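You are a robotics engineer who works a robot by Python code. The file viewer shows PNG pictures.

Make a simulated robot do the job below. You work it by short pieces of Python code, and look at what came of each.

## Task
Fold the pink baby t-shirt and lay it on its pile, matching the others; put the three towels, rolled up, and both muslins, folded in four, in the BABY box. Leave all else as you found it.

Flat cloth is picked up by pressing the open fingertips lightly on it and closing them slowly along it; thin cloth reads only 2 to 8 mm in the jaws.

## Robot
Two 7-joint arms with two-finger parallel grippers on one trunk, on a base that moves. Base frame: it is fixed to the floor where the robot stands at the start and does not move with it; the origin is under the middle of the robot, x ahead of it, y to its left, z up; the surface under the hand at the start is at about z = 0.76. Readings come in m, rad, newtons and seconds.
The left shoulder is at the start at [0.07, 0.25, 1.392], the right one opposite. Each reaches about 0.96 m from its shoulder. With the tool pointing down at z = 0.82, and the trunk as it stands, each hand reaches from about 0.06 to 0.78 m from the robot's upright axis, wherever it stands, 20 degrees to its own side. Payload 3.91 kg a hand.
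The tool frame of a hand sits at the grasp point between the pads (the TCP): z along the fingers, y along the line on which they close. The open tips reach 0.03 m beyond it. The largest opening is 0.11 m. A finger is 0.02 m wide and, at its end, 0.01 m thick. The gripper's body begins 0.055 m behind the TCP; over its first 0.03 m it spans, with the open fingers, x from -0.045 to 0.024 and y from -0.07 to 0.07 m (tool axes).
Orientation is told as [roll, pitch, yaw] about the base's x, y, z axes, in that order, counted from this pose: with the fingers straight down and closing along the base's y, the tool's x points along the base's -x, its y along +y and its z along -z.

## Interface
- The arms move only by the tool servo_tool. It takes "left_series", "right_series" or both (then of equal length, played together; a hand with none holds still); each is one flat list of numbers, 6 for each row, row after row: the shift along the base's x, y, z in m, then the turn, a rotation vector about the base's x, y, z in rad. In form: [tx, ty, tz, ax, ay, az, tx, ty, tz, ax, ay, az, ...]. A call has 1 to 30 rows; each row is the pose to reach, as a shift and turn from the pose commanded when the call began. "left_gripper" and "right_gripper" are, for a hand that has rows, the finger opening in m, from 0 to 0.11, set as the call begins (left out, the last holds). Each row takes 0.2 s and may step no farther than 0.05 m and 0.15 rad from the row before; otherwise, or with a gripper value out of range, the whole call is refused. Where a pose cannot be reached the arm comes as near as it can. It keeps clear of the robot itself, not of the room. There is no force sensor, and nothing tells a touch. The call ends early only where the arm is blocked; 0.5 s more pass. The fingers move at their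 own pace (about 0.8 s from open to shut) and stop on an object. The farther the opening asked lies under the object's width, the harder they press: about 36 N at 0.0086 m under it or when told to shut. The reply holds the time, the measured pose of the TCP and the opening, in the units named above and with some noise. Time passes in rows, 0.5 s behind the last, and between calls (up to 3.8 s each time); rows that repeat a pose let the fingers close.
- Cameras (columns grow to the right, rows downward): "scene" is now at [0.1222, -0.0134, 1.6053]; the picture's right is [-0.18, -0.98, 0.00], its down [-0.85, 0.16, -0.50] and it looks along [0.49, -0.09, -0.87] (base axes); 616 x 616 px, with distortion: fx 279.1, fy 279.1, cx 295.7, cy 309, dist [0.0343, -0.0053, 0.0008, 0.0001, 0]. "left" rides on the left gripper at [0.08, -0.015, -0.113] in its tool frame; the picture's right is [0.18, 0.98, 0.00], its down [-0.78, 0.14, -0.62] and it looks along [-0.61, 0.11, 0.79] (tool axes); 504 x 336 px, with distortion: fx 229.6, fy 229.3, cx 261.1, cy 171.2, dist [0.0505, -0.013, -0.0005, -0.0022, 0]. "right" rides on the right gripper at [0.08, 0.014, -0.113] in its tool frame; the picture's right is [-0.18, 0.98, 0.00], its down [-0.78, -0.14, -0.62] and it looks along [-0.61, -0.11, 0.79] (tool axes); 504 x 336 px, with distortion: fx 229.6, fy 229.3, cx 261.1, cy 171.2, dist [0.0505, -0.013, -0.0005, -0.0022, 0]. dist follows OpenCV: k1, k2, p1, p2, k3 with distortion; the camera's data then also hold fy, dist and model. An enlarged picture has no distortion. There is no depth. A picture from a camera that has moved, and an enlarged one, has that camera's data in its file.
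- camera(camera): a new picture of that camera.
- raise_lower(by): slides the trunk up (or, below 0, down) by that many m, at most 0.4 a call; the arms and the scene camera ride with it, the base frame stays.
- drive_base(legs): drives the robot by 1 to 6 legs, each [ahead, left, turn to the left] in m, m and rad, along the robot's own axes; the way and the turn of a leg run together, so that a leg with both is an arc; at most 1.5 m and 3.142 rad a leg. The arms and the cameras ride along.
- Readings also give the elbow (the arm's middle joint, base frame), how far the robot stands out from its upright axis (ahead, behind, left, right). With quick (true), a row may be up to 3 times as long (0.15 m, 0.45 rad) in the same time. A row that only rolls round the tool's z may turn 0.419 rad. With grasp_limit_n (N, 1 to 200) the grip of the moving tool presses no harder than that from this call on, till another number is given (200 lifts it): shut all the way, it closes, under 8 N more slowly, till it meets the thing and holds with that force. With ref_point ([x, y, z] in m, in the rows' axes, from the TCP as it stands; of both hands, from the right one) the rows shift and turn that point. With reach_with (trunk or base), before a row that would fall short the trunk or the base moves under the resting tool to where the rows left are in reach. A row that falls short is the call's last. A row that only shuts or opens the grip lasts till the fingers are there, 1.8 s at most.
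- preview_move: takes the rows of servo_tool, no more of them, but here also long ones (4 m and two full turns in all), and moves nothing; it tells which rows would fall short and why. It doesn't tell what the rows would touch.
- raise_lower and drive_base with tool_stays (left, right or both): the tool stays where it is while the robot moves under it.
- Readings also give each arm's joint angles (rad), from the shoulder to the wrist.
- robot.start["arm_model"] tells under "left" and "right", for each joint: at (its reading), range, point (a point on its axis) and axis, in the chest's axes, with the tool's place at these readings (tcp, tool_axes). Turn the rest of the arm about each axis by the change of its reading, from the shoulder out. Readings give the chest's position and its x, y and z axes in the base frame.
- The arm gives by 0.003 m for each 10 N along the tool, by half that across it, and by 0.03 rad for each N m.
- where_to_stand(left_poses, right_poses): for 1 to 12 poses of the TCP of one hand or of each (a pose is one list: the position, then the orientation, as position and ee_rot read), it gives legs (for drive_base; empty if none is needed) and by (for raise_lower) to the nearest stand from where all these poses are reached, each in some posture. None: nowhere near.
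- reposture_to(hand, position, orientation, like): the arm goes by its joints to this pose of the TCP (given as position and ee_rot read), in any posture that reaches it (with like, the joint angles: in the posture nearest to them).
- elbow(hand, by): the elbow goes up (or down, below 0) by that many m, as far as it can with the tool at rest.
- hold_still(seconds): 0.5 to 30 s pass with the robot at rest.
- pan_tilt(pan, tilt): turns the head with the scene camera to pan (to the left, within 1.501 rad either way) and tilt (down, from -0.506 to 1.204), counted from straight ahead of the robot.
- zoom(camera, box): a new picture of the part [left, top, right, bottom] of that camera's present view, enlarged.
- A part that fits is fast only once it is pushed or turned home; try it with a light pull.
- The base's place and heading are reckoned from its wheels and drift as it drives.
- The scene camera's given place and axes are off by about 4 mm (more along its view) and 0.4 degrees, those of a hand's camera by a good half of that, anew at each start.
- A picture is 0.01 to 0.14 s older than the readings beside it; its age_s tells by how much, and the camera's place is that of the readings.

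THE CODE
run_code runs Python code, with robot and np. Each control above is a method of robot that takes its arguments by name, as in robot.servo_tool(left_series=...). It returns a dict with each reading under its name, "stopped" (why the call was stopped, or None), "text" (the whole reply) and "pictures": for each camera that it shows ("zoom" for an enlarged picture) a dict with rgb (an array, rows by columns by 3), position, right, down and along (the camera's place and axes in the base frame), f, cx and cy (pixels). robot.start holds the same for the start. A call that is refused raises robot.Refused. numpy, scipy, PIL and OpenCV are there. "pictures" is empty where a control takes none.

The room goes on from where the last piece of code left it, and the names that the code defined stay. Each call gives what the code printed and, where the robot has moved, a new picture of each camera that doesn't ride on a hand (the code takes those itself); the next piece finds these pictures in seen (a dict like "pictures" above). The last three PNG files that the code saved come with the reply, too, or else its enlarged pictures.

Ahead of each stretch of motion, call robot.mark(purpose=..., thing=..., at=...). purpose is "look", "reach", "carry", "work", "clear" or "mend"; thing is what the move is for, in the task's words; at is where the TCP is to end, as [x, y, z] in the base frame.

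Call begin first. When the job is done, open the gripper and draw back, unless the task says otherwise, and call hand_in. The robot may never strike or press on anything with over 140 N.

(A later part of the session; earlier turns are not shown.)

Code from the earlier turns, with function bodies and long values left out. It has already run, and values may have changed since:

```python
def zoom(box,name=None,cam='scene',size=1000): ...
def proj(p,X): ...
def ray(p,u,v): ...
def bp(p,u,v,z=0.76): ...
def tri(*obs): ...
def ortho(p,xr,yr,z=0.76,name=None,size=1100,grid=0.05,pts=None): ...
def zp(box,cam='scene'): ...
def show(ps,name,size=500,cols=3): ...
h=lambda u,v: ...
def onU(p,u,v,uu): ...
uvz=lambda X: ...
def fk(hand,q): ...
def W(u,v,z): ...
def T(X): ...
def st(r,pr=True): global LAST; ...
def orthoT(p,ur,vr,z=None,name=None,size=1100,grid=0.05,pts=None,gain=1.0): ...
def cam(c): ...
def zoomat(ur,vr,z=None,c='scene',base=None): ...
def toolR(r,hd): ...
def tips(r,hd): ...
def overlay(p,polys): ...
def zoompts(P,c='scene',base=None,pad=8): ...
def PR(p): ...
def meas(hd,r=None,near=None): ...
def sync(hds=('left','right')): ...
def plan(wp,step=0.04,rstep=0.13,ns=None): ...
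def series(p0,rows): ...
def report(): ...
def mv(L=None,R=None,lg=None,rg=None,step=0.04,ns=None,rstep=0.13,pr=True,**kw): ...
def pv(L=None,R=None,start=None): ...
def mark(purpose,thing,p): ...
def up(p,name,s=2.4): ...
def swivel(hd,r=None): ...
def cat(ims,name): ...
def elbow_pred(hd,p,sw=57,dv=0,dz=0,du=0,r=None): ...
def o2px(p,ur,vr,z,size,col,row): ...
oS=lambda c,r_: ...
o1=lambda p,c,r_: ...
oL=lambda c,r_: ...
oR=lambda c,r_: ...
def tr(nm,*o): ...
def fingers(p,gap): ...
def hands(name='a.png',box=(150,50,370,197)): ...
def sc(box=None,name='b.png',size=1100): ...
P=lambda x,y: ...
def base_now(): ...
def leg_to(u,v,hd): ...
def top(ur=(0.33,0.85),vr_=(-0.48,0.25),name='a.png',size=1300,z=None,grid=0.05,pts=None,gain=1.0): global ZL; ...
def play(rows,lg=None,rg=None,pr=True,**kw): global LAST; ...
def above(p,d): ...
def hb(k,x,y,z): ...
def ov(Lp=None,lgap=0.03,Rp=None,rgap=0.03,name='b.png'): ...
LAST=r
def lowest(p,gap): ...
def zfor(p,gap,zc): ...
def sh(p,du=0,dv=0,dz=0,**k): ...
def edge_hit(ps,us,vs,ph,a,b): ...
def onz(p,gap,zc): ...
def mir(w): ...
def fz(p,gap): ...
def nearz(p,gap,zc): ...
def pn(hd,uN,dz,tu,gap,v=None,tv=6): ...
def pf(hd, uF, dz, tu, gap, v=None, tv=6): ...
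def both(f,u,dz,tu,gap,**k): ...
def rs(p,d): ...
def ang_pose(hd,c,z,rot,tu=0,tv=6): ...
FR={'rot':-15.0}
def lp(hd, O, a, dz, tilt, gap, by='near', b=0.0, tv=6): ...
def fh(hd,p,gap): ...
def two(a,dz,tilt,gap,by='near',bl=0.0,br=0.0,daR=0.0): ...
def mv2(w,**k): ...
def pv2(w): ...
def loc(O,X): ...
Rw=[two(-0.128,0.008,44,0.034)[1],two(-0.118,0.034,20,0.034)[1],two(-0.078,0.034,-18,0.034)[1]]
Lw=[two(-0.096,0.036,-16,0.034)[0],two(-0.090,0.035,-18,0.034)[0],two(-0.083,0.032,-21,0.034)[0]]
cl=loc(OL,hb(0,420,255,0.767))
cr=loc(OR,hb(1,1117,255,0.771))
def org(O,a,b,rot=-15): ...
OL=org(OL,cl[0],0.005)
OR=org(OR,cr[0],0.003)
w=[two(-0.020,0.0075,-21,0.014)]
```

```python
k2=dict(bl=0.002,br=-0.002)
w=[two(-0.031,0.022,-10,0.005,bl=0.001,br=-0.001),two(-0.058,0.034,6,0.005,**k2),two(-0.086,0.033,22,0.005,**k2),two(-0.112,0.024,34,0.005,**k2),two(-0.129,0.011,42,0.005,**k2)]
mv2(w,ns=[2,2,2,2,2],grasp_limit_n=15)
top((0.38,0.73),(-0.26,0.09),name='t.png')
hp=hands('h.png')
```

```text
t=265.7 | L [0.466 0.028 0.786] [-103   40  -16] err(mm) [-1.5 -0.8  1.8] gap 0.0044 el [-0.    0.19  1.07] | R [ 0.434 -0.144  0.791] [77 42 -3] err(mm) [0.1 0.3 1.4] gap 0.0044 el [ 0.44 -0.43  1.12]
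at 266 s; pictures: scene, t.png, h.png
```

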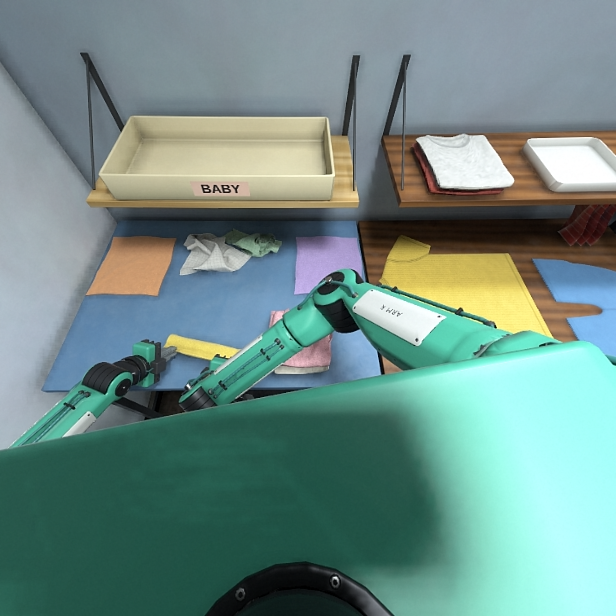

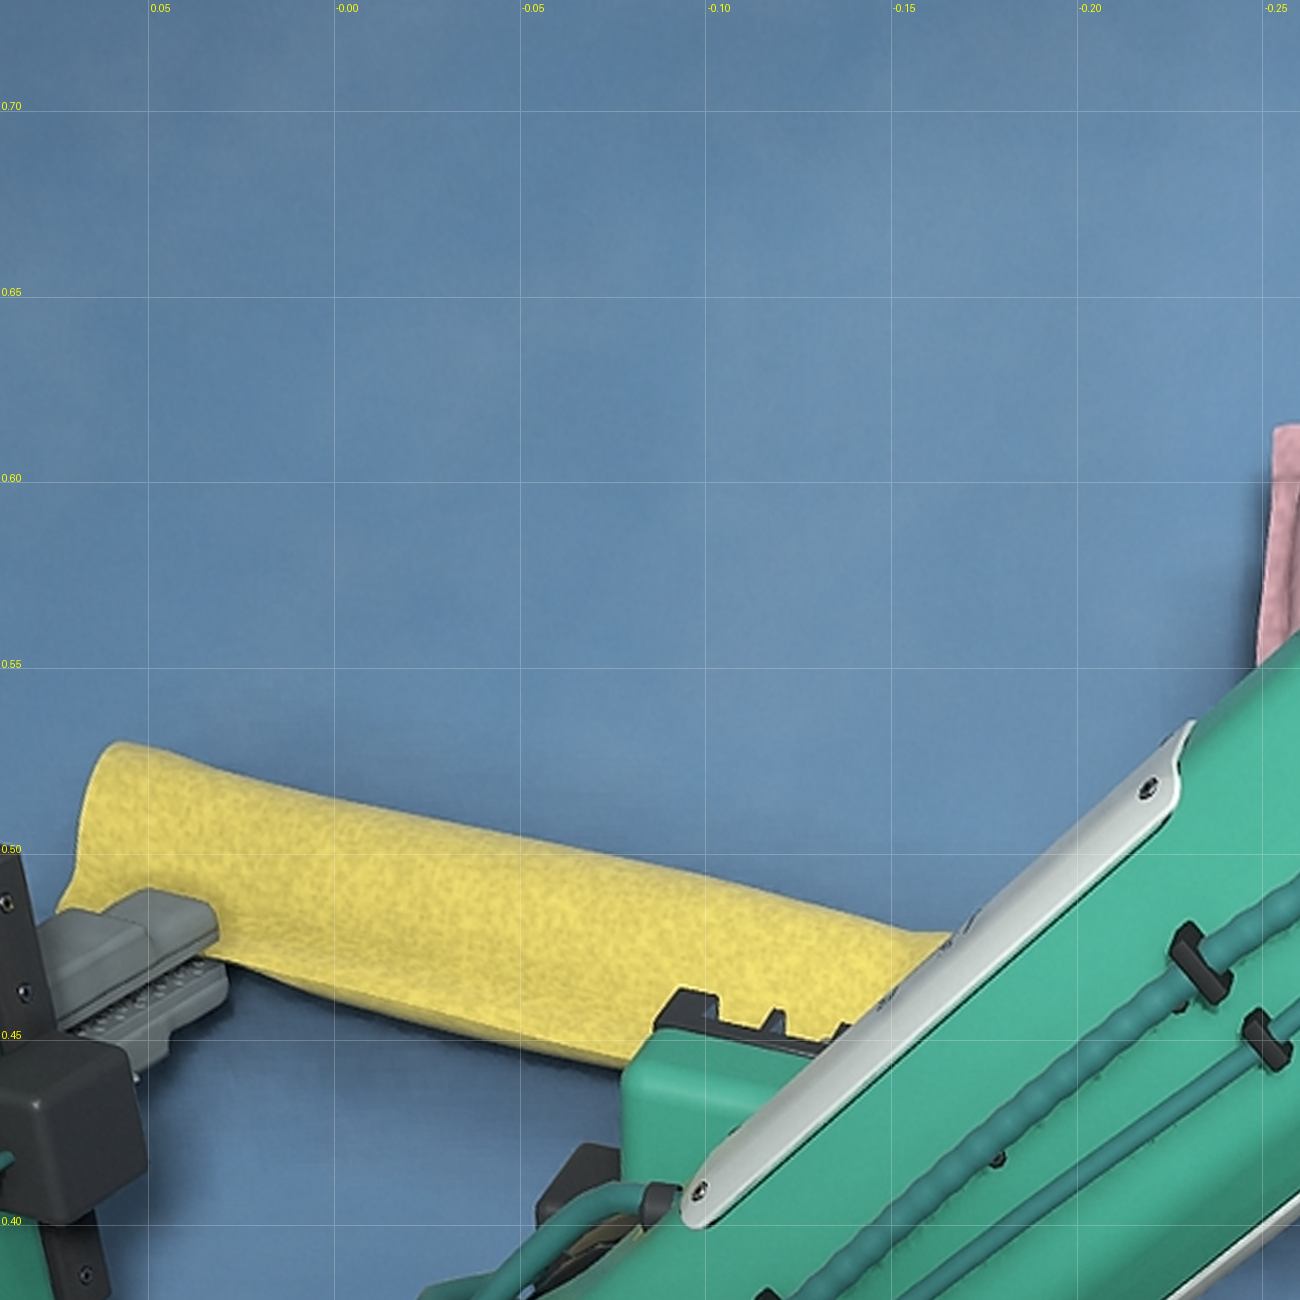

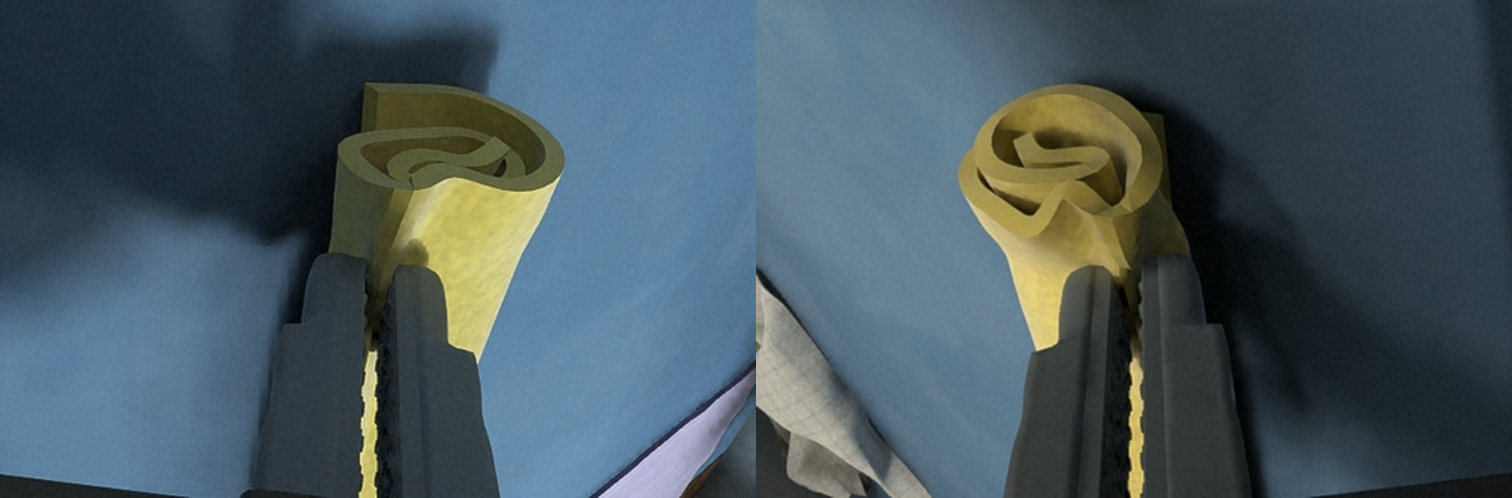

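```python
w=[two(-0.137,0.009,40,0.034),two(-0.140,0.036,22,0.034,bl=-0.006,br=0.006),two(-0.118,0.045,0,0.034,bl=-0.018,br=0.018)]
mark('reach','yellow towel',w[-1][0])
mv2(w,lg=0.034,rg=0.034,ns=[1,3,3])
print(LAST['text'][-1500:])
top((0.36,0.71),(-0.24,0.11),name='t.png')
hp=hands('h.png',box=(110,10,410,210))
```

```text
t=267.6 | L [0.487 0.003 0.81 ] [-103   -2   -6] err(mm) [-1.1 -0.   0.6] gap 0.0344 el [0.15 0.17 1.06] | R [ 0.466 -0.131  0.817] [77  1  6] err(mm) [ 1.3 -0.8  1.2] gap 0.0344 el [ 0.48 -0.51  1.14] 
time: 267.6
left_position: [0.4834, 0.0683, 0.8382]
left_ee_rot: [-0.004, -0.105, -1.667]
left_finger_gap: 0.0344
left_joint angles: [0.398, 0.658, -0.745, 1.649, 0.845, -1.51, -1.363]
left_elbow: [0.1259, 0.1849, 1.059]
right_position: [0.4782, -0.0734, 0.8446]
right_ee_rot: [0.003, -0.106, 1.47]
right_finger_gap: 0.0344
right_joint angles: [1.019, 0.033, -1.754, 1.408, 1.002, -1.211, 0.354]
right_elbow: [0.542, -0.4449, 1.14]
left joints allow a turn about the tool's z of: [1.745, -4.363]
right joints allow a turn about the tool's z of: [3.142, -3.491]
trunk travel left (down, up): [-0.788, 0.152]
robot x, y, heading: [0.077, -0.3372, 0.316]
stands out: [0.58, 0.29, 0.57, 0.31]
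chest position: [0.082, -0.3368, 1.3526]
chest axes: [[0.9507, 0.31, -0.0042], [-0.31, 0.9507, -0.0009], [0.0037, 0.0021, 1.0]]
head pan, tilt: [-0.185, 1.044]
at 268 s; pictures: scene, t.png, h.png
```

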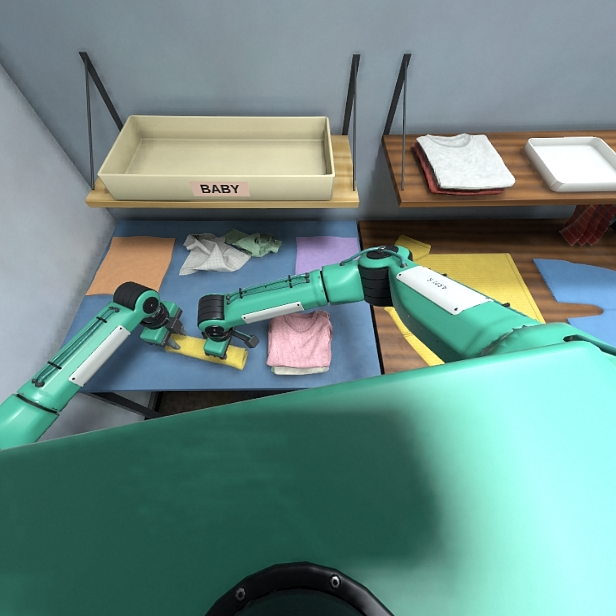

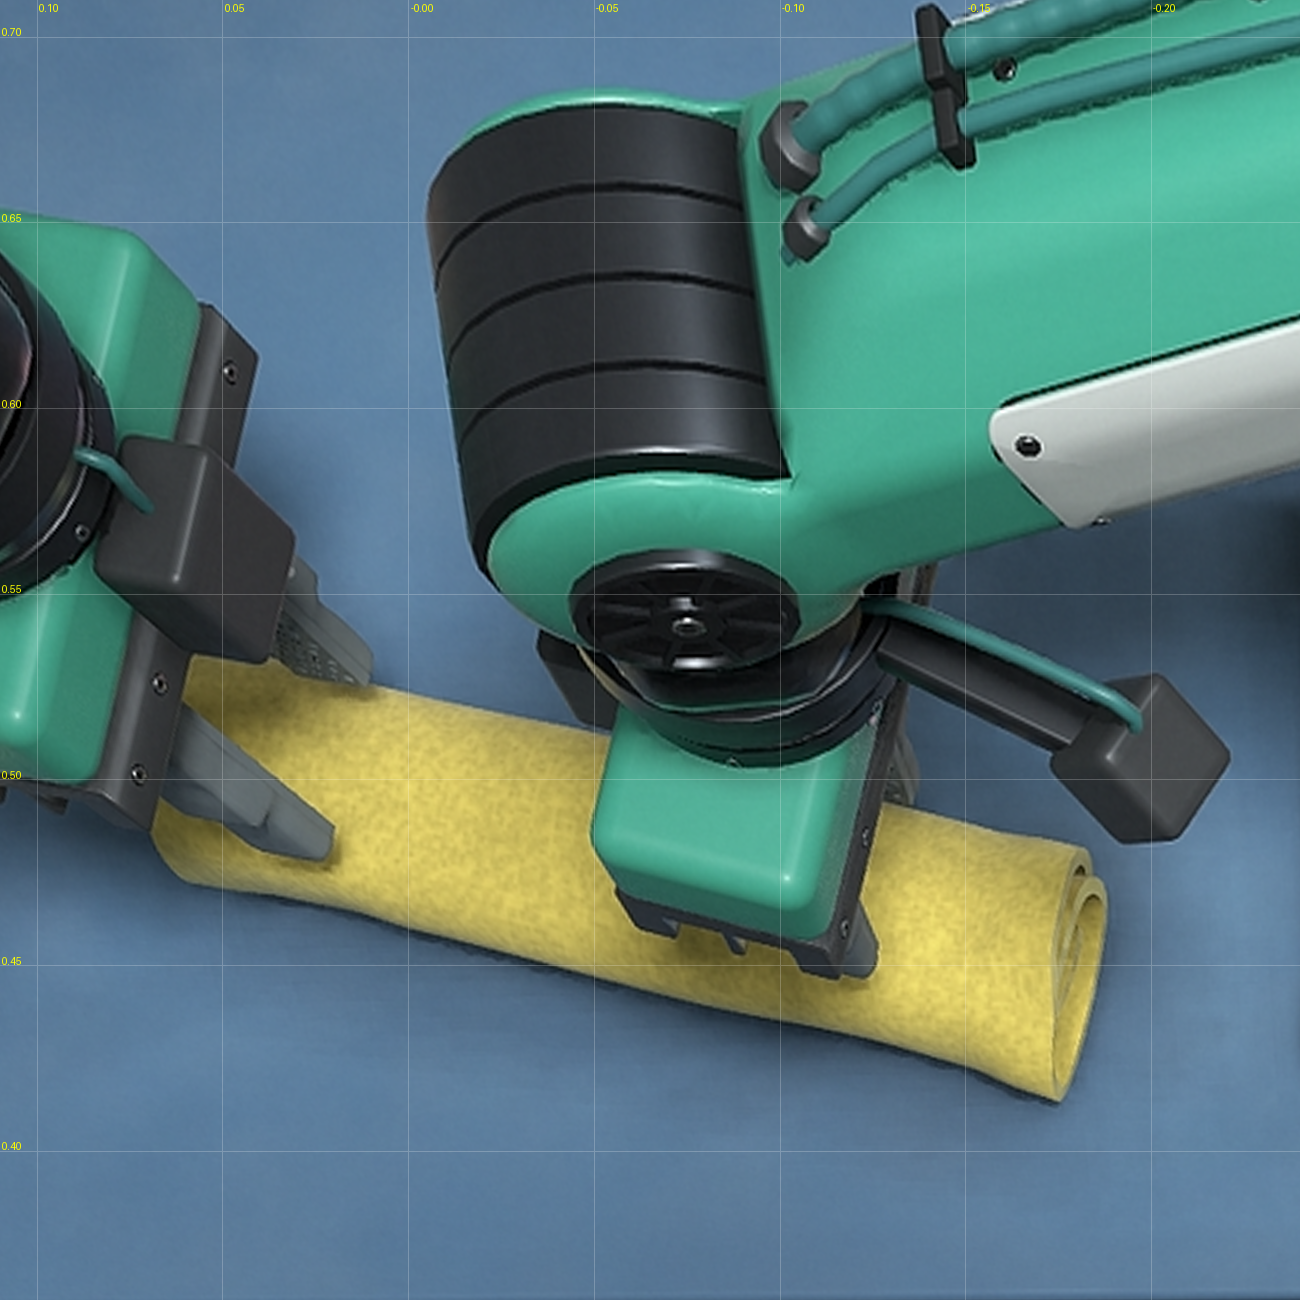

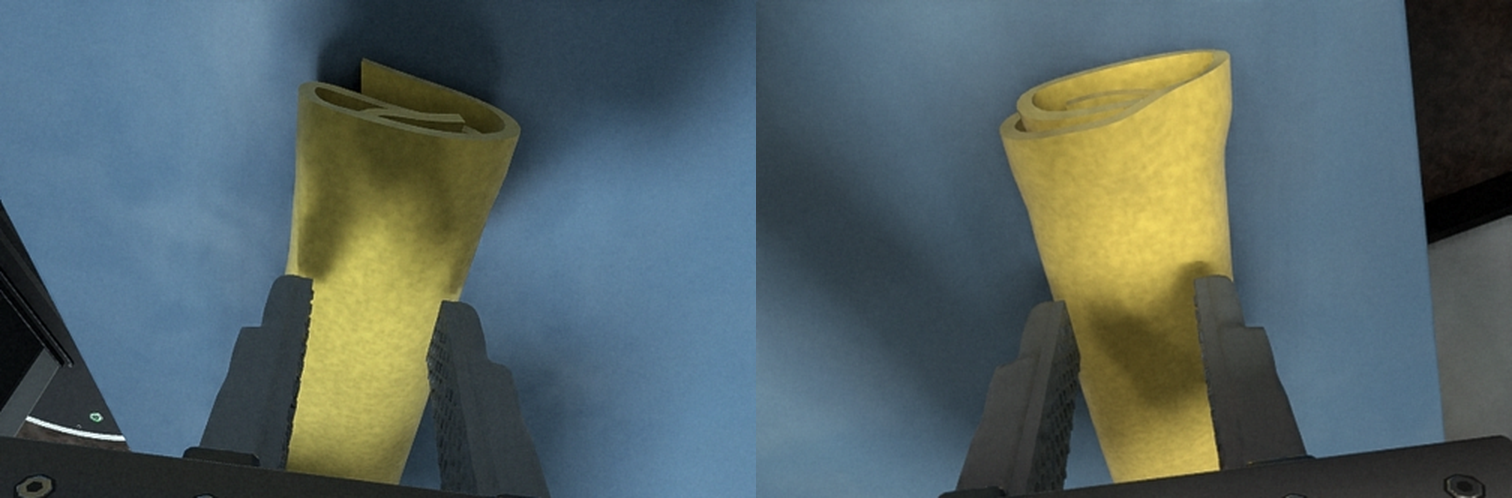

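```python
hp0=hands('h0.png',box=(0,0,504,336))
sc((60,40,400,240),'b.png',size=1400)
sc((60,330,420,450),'c.png',size=1400)
```

```text
at 268 s; pictures: h0.png, b.png, c.png
```

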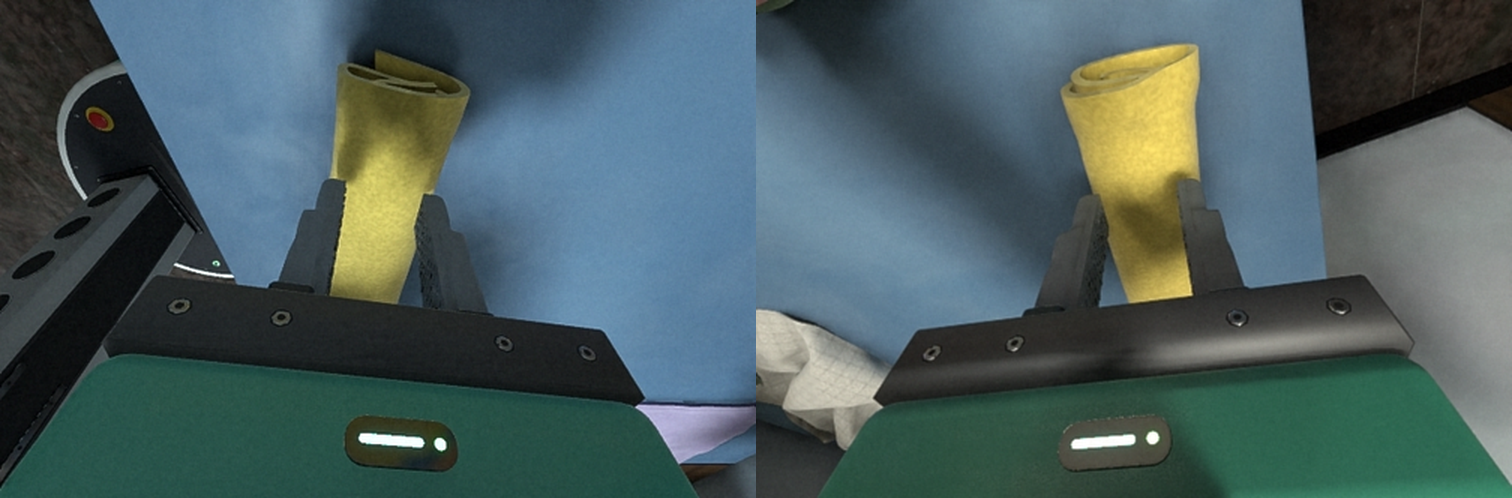

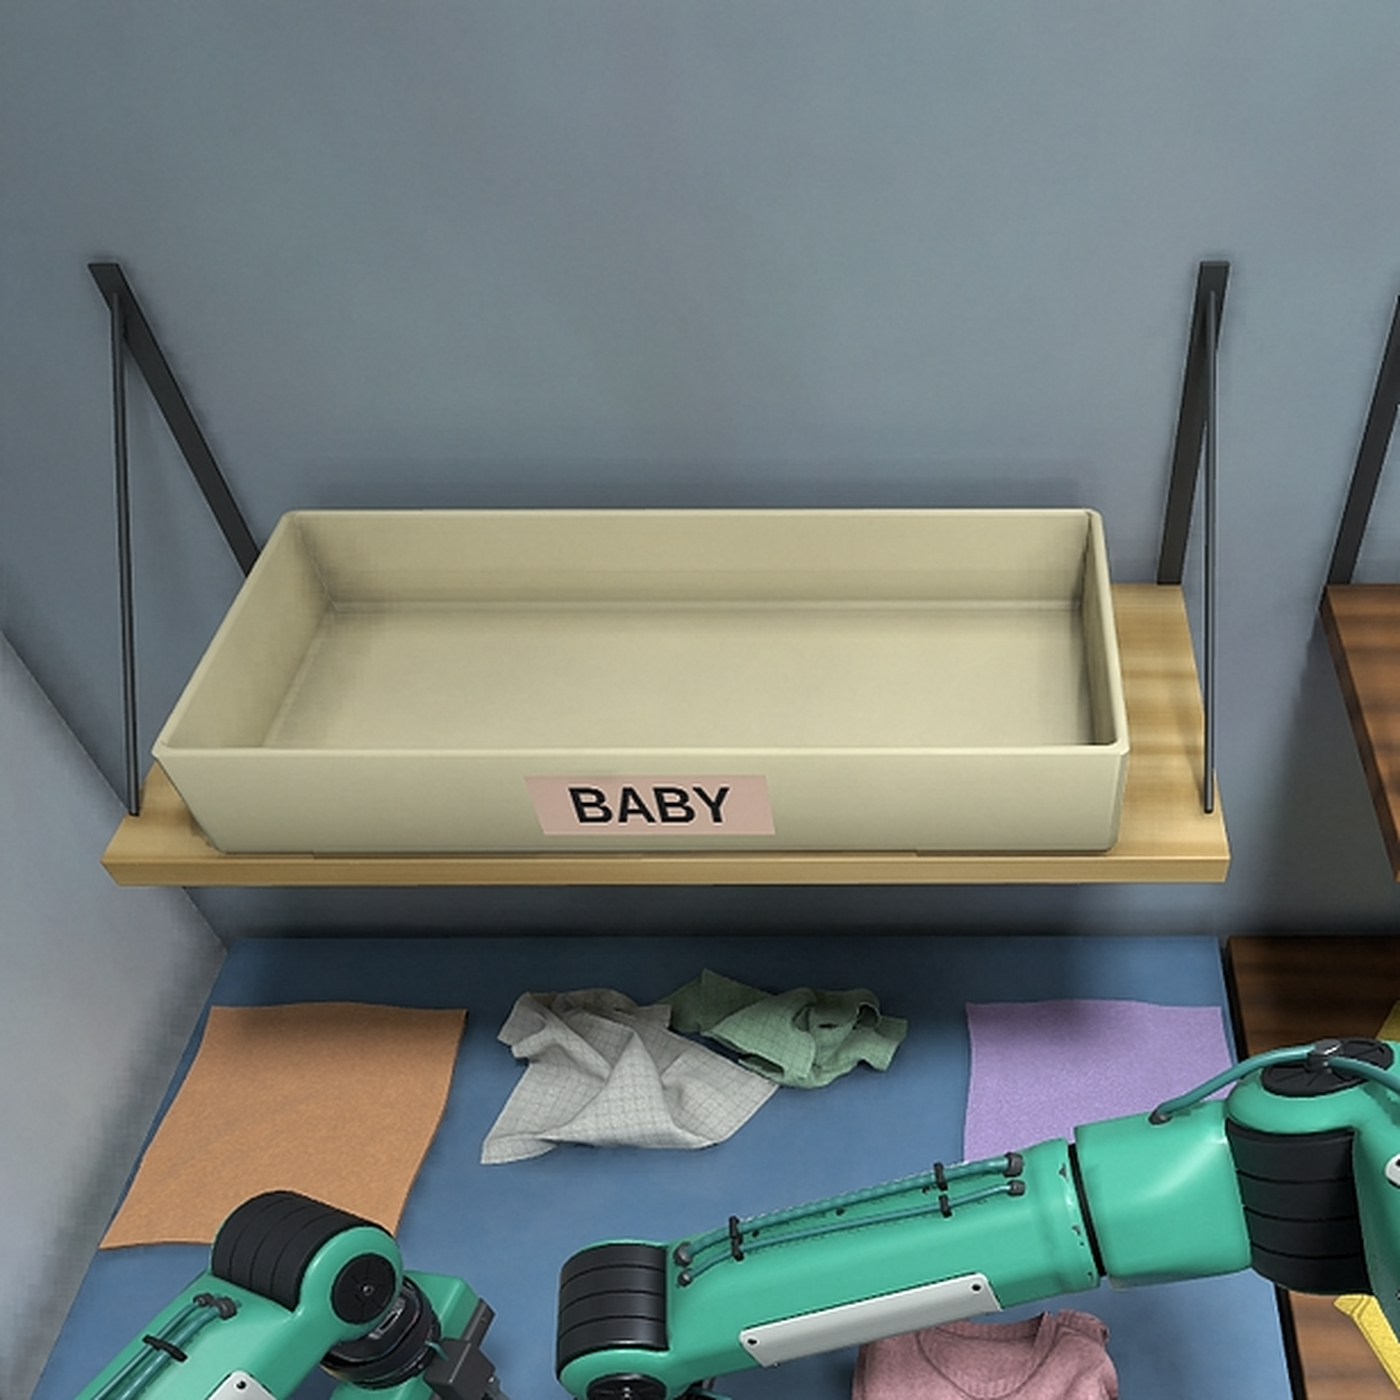

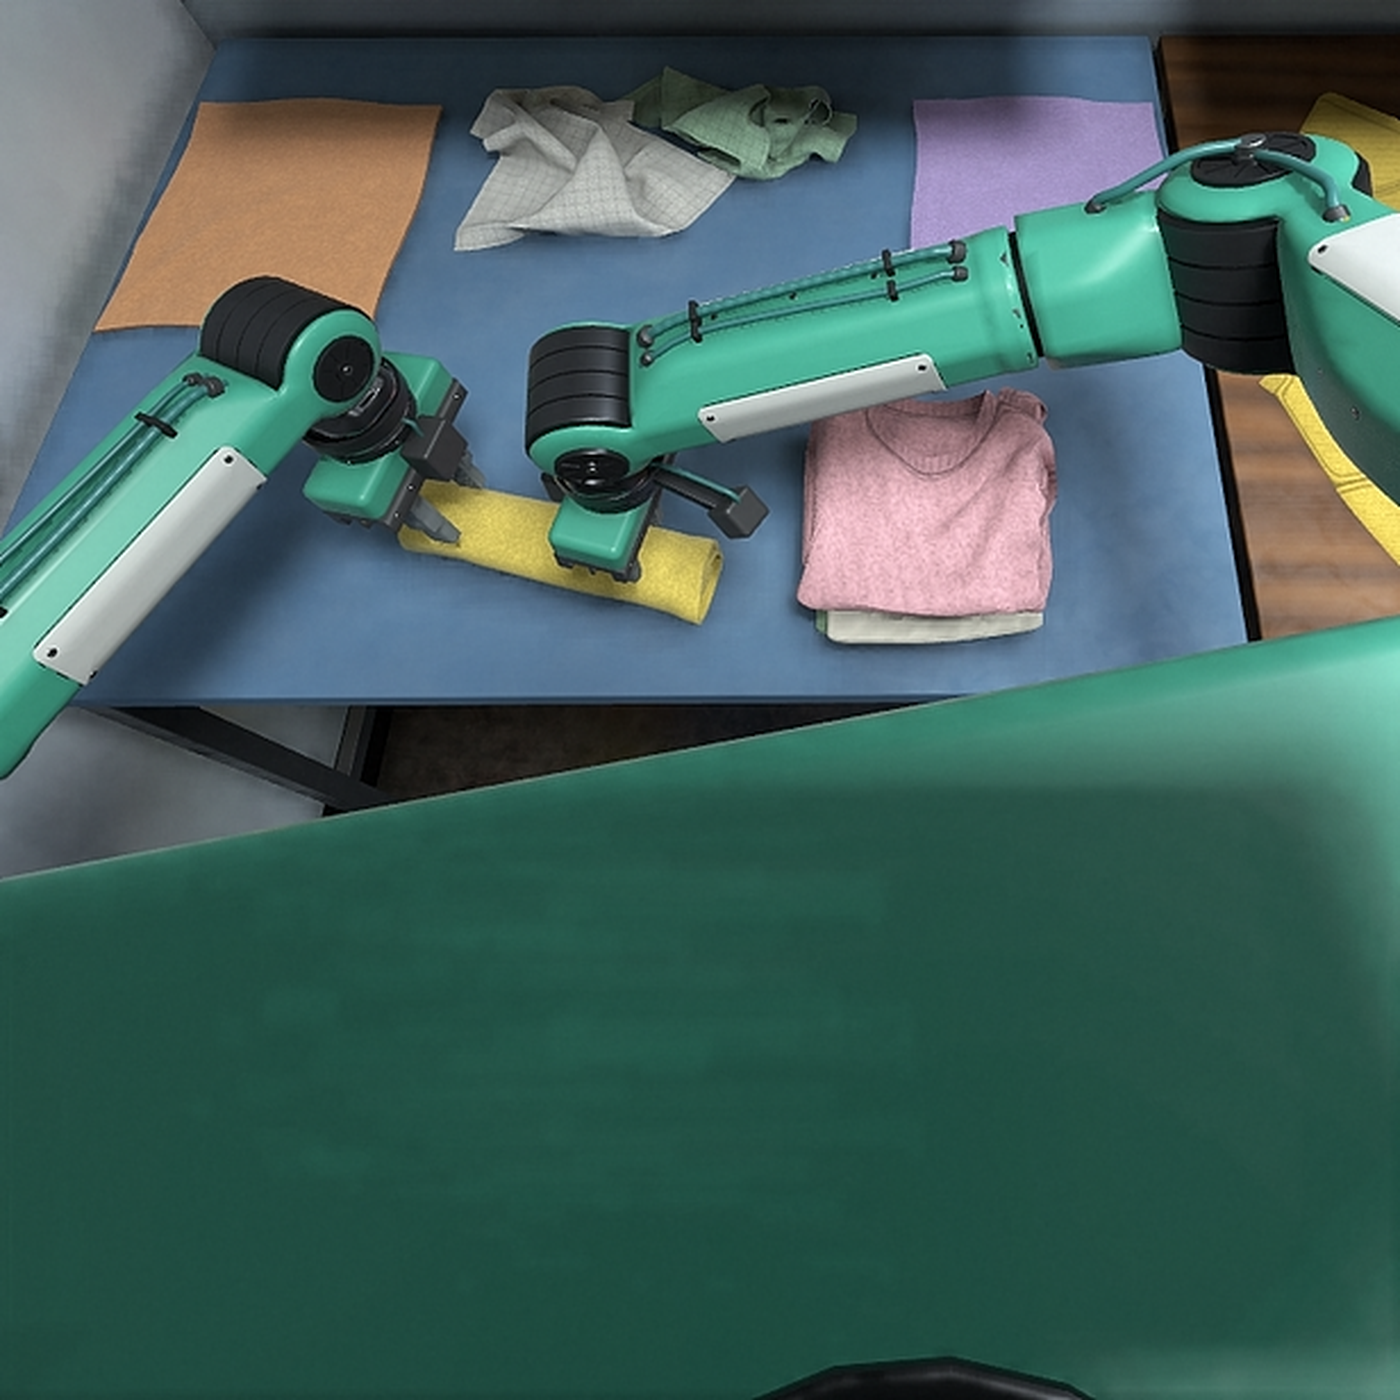

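```python
OL=(0.487,0.003); OR=(0.465,-0.131)
w=[two(0,0.03,0,0.08,by='mid'),two(0,0.0,0,0.08,by='mid')]
mv2(w,lg=0.08,rg=0.08,ns=[2,2])
hp0=hands('h0.png',box=(110,10,410,210))
w=[two(0,0.0,0,0.026,by='mid')]
mv2(w,lg=0.026,rg=0.026,ns=[4],grasp_limit_n=12)
top((0.36,0.71),(-0.24,0.11),name='t.png')
hp=hands('h.png',box=(110,10,410,210))
```

```text
t=268.9 | L [0.486 0.003 0.765] [-103   -2   -6] err(mm) [-1.1  0.1  0.7] gap 0.0795 el [0.15 0.16 1.05] | R [ 0.466 -0.131  0.772] [77  1  6] err(mm) [ 0.6 -0.2  1.3] gap 0.0795 el [ 0.46 -0.5   1.12] 
t=273.8 | L [0.486 0.003 0.767] [-103   -1   -6] err(mm) [-0.9 -0.3  2.1] gap 0.0263 el [0.15 0.16 1.05] | R [ 0.466 -0.131  0.772] [77  1  6] err(mm) [1.  0.  1.6] gap 0.0263 el [ 0.46 -0.5   1.12]
at 274 s; pictures: scene, h0.png, t.png, h.png
```

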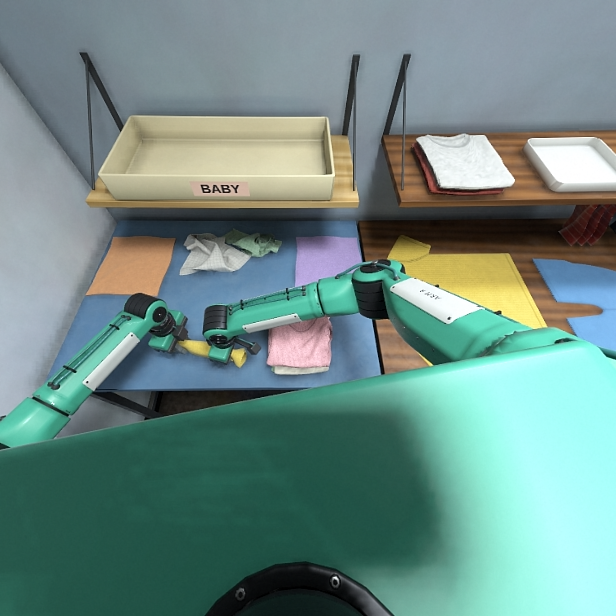

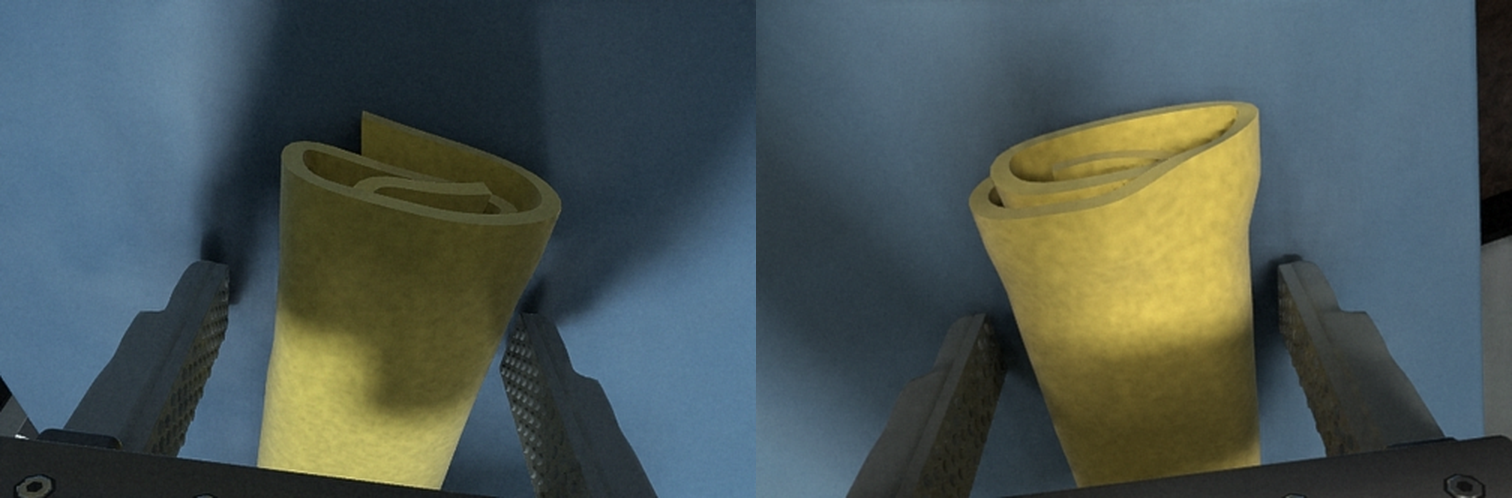

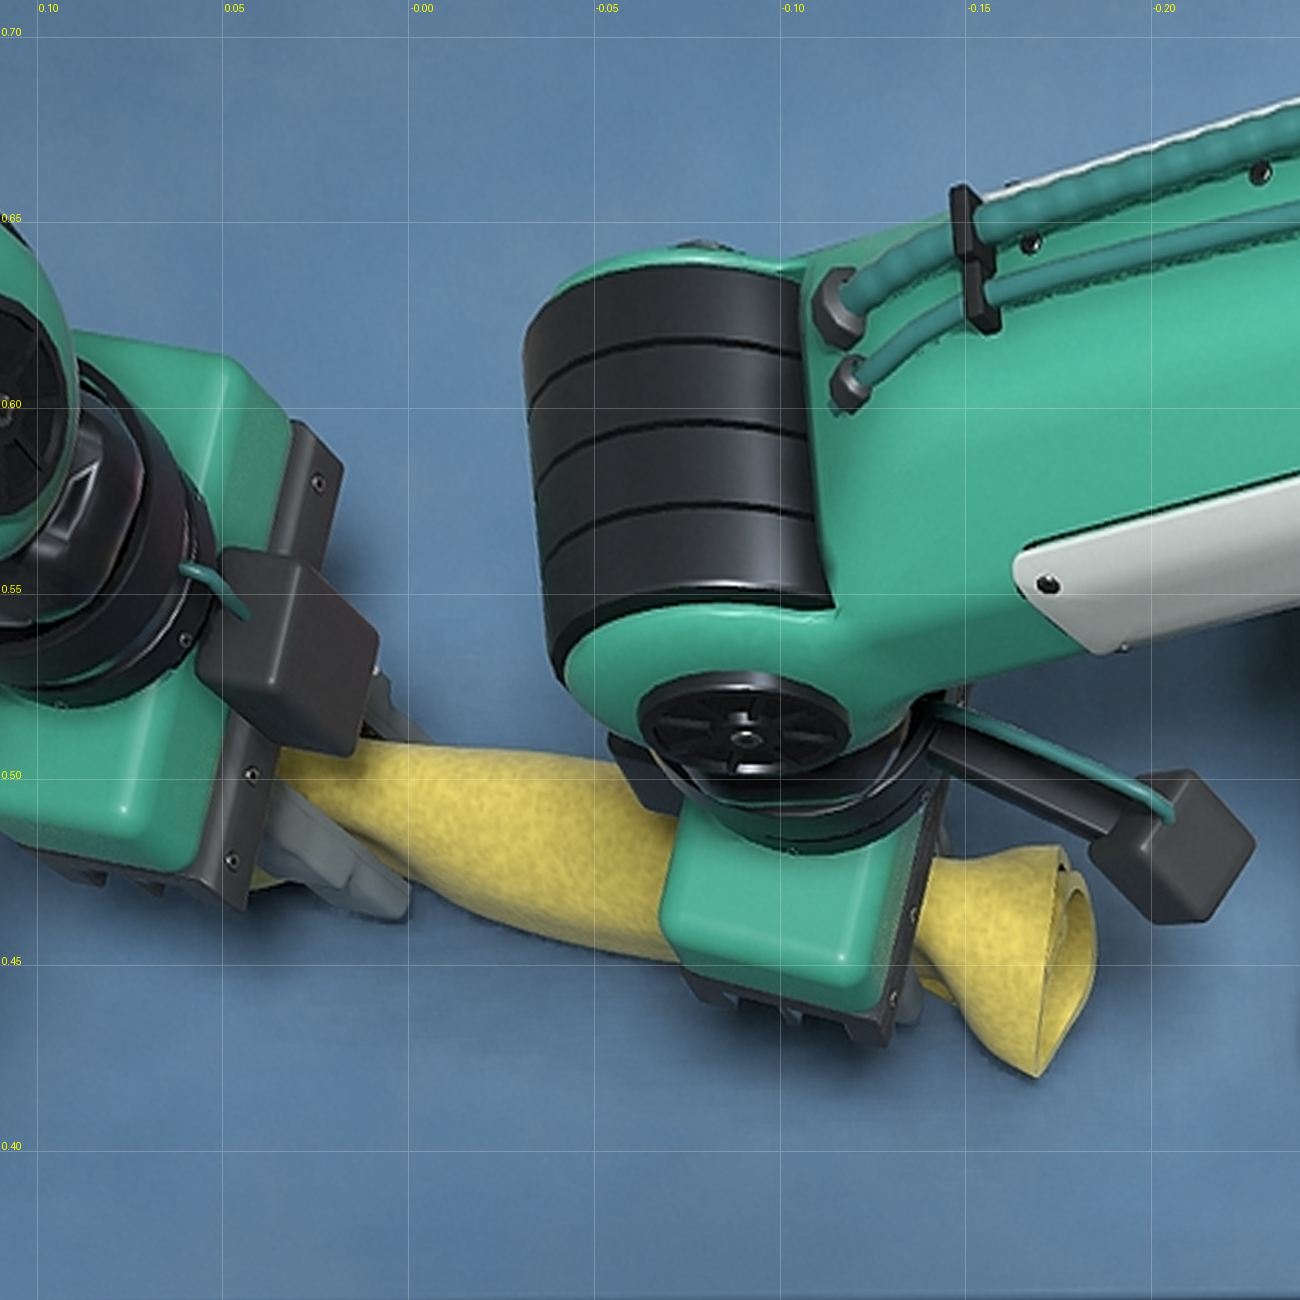

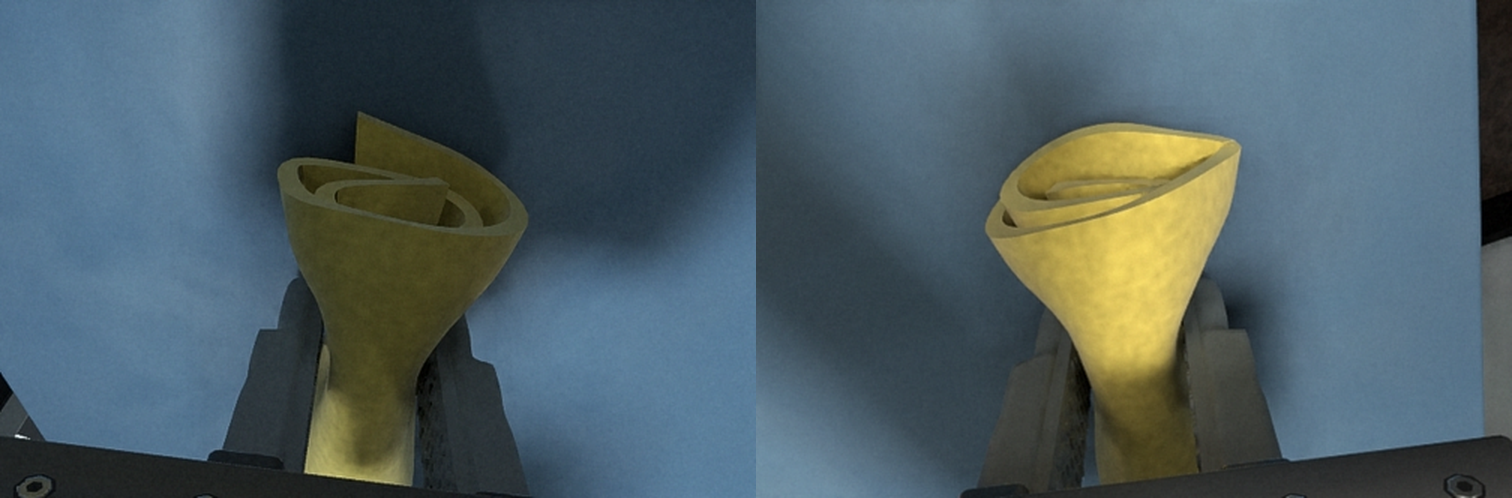

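```python
HS=0.0685
def roll_pose(u,vc,z,tu,rot=0.0,hs=None,tv=6):
    # both hands for a roll whose centre is at (u,vc); z = left tip height
    hs=HS if hs is None else hs
    r=np.radians(rot); ea=np.array([np.cos(r),np.sin(r)]); eb=np.array([-np.sin(r),np.cos(r)]); out=[]
    for s in (-1,1):
        c=np.array([u,vc])-s*hs*eb+(np.array([0.009,0.003]) if s==1 else 0)
        t=tu*ea+tv*s*eb
        out.append(np.array([c[0],c[1],z+(0.0055 if s==1 else 0),90*s+rot,t[0],t[1]]))
    return tuple(out)
HS=0.0703
print(roll_pose(0.471,-0.0655,0.765,0,-12.5))
w=[roll_pose(0.473,-0.066,0.80,0,-12.5),roll_pose(0.50,-0.085,0.88,4,-8)]
mark('carry','yellow towel',[0.955,-0.215,1.10,-90,18,-6])
mv2(w,ns=[2,3])
sc((130,250,300,400),'b.png')
hp=hands('h.png',box=(110,10,410,210))
```

```text
(array([ 4.86215705e-01,  3.13360930e-03,  7.65000000e-01, -1.02500000e+02,
       -1.29863768e+00, -5.85777604e+00]), array([ 0.4647843 , -0.13113361,  0.7705    , 77.5       ,  1.29863768,
        5.85777604]))
t=276.0 | L [ 0.509 -0.016  0.881] [-98   3  -7] err(mm) [-0.6 -0.7  0.5] gap 0.0263 el [0.16 0.17 1.07] | R [ 0.5   -0.152  0.886] [82  5  6] err(mm) [ 0.7 -0.8  0.1] gap 0.0259 el [ 0.51 -0.54  1.18]
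at 276 s; pictures: scene, b.png, h.png
```

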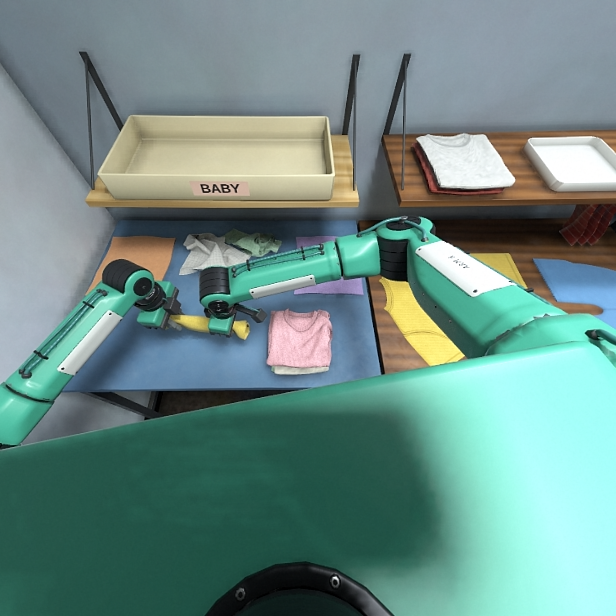

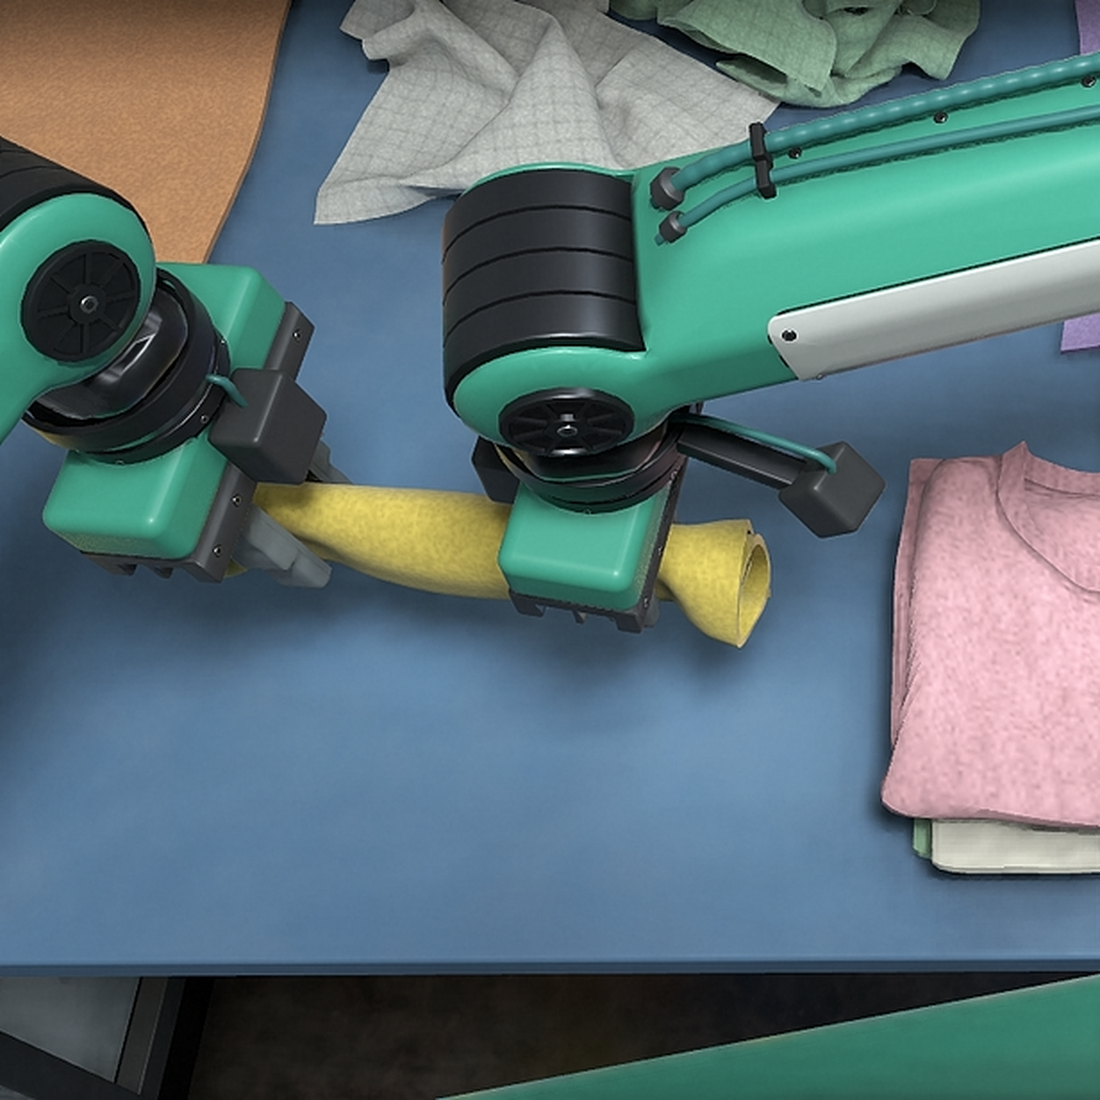

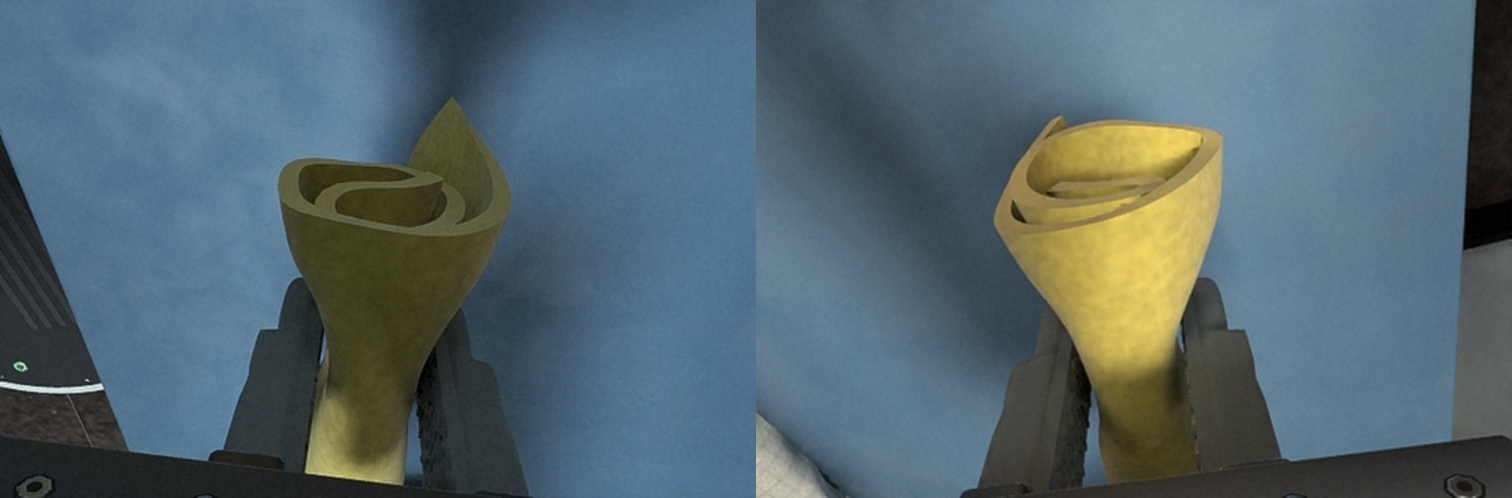

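```python
w=[roll_pose(0.55,-0.13,1.02,12,-2),roll_pose(0.62,-0.19,1.20,20,5)]
t=pv2(w)
print(base_now(), leg_to(0.10,-0.33,-0.096))
import inspect
if t.count('every')>=1:
    mv2(w,step=0.045)
    r=robot.drive_base(legs=[leg_to(0.10,-0.33,-0.096)]); LAST=r; report(); sync(); print(r['stopped'], base_now())
```

```text
every row is in reach
(np.float64(0.033227058271532516), np.float64(-0.34425777057115237), 0.186) [0.06757040075659423, 0.01127689752179938, -0.28200000000000003]
t=279.0 | L [ 0.613 -0.122  1.201] [-85  20  -4] err(mm) [-0.7 -1.6  1.1] gap 0.0263 el [0.34 0.17 1.25] | R [ 0.636 -0.259  1.206] [95 19  8] err(mm) [ 1.2 -1.9  0.2] gap 0.0259 el [ 0.54 -0.66  1.38] 
t=283.0 | L [ 0.717 -0.277  1.201] [-101   18  -10] err(mm) [ 103.4 -156.8    1.3] gap 0.0263 el [0.54 0.08 1.25] | R [ 0.701 -0.416  1.206] [79 21  2] err(mm) [  65.9 -159.4    0.6] gap 0.0259 el [ 0.5  -0.77  1.38] 
None (np.float64(0.09959335222092668), np.float64(-0.33545748492677646), -0.098)
at 283 s; pictures: scene
```

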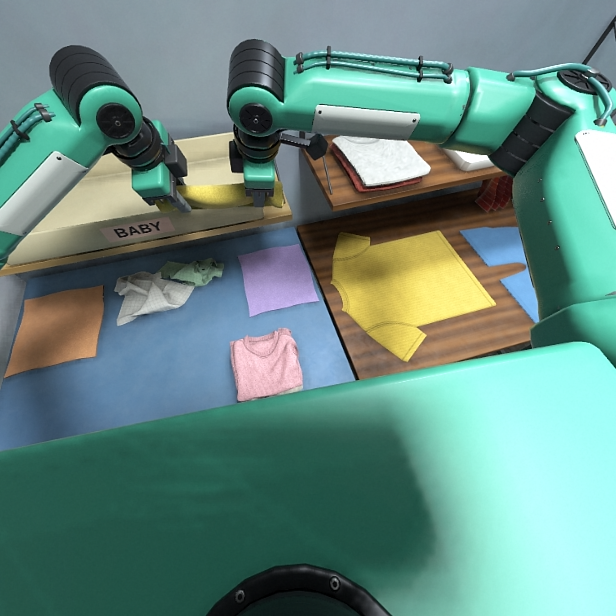

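```python
for u,tu in ((0.955,15),(0.955,22),(0.94,15),(0.94,20)):
    w=[roll_pose(0.80,-0.30,1.20,18,-3),roll_pose(u-0.04,-0.285,1.16,tu,0),roll_pose(u,-0.285,1.10,tu,0)]
    print(u,tu); pv2(w)
hp=hands('h.png',box=(0,0,504,336))
```

```text
0.955 15
right hand would fall short: row 3 (row 3: the arm is stretched; short by 0.039 m and 0.0 rad; no clear posture reaches the last pose from here; it does with the base 0.1 m ahead and 0.0 to the left; it does with the tool turned by [0.07, -0.524, -0.052] rad about the base axes; with reach_with the robot looks for a place from which the rows are in reach)
0.955 22
every row is in reach
0.94 15
right hand would fall short: row 3 (row 3: joint 4 at its end (1 is at the shoulder); short by 0.013 m and 0.0 rad; no clear posture reaches the last pose from here; it does with the base 0.1 m ahead and 0.0 to the left; it does with the tool turned by [0.07, -0.524, -0.052] rad about the base axes; with reach_with the robot looks for a place from which the rows are in reach)
0.94 20
every row is in reach
at 283 s; pictures: scene, h.png
```

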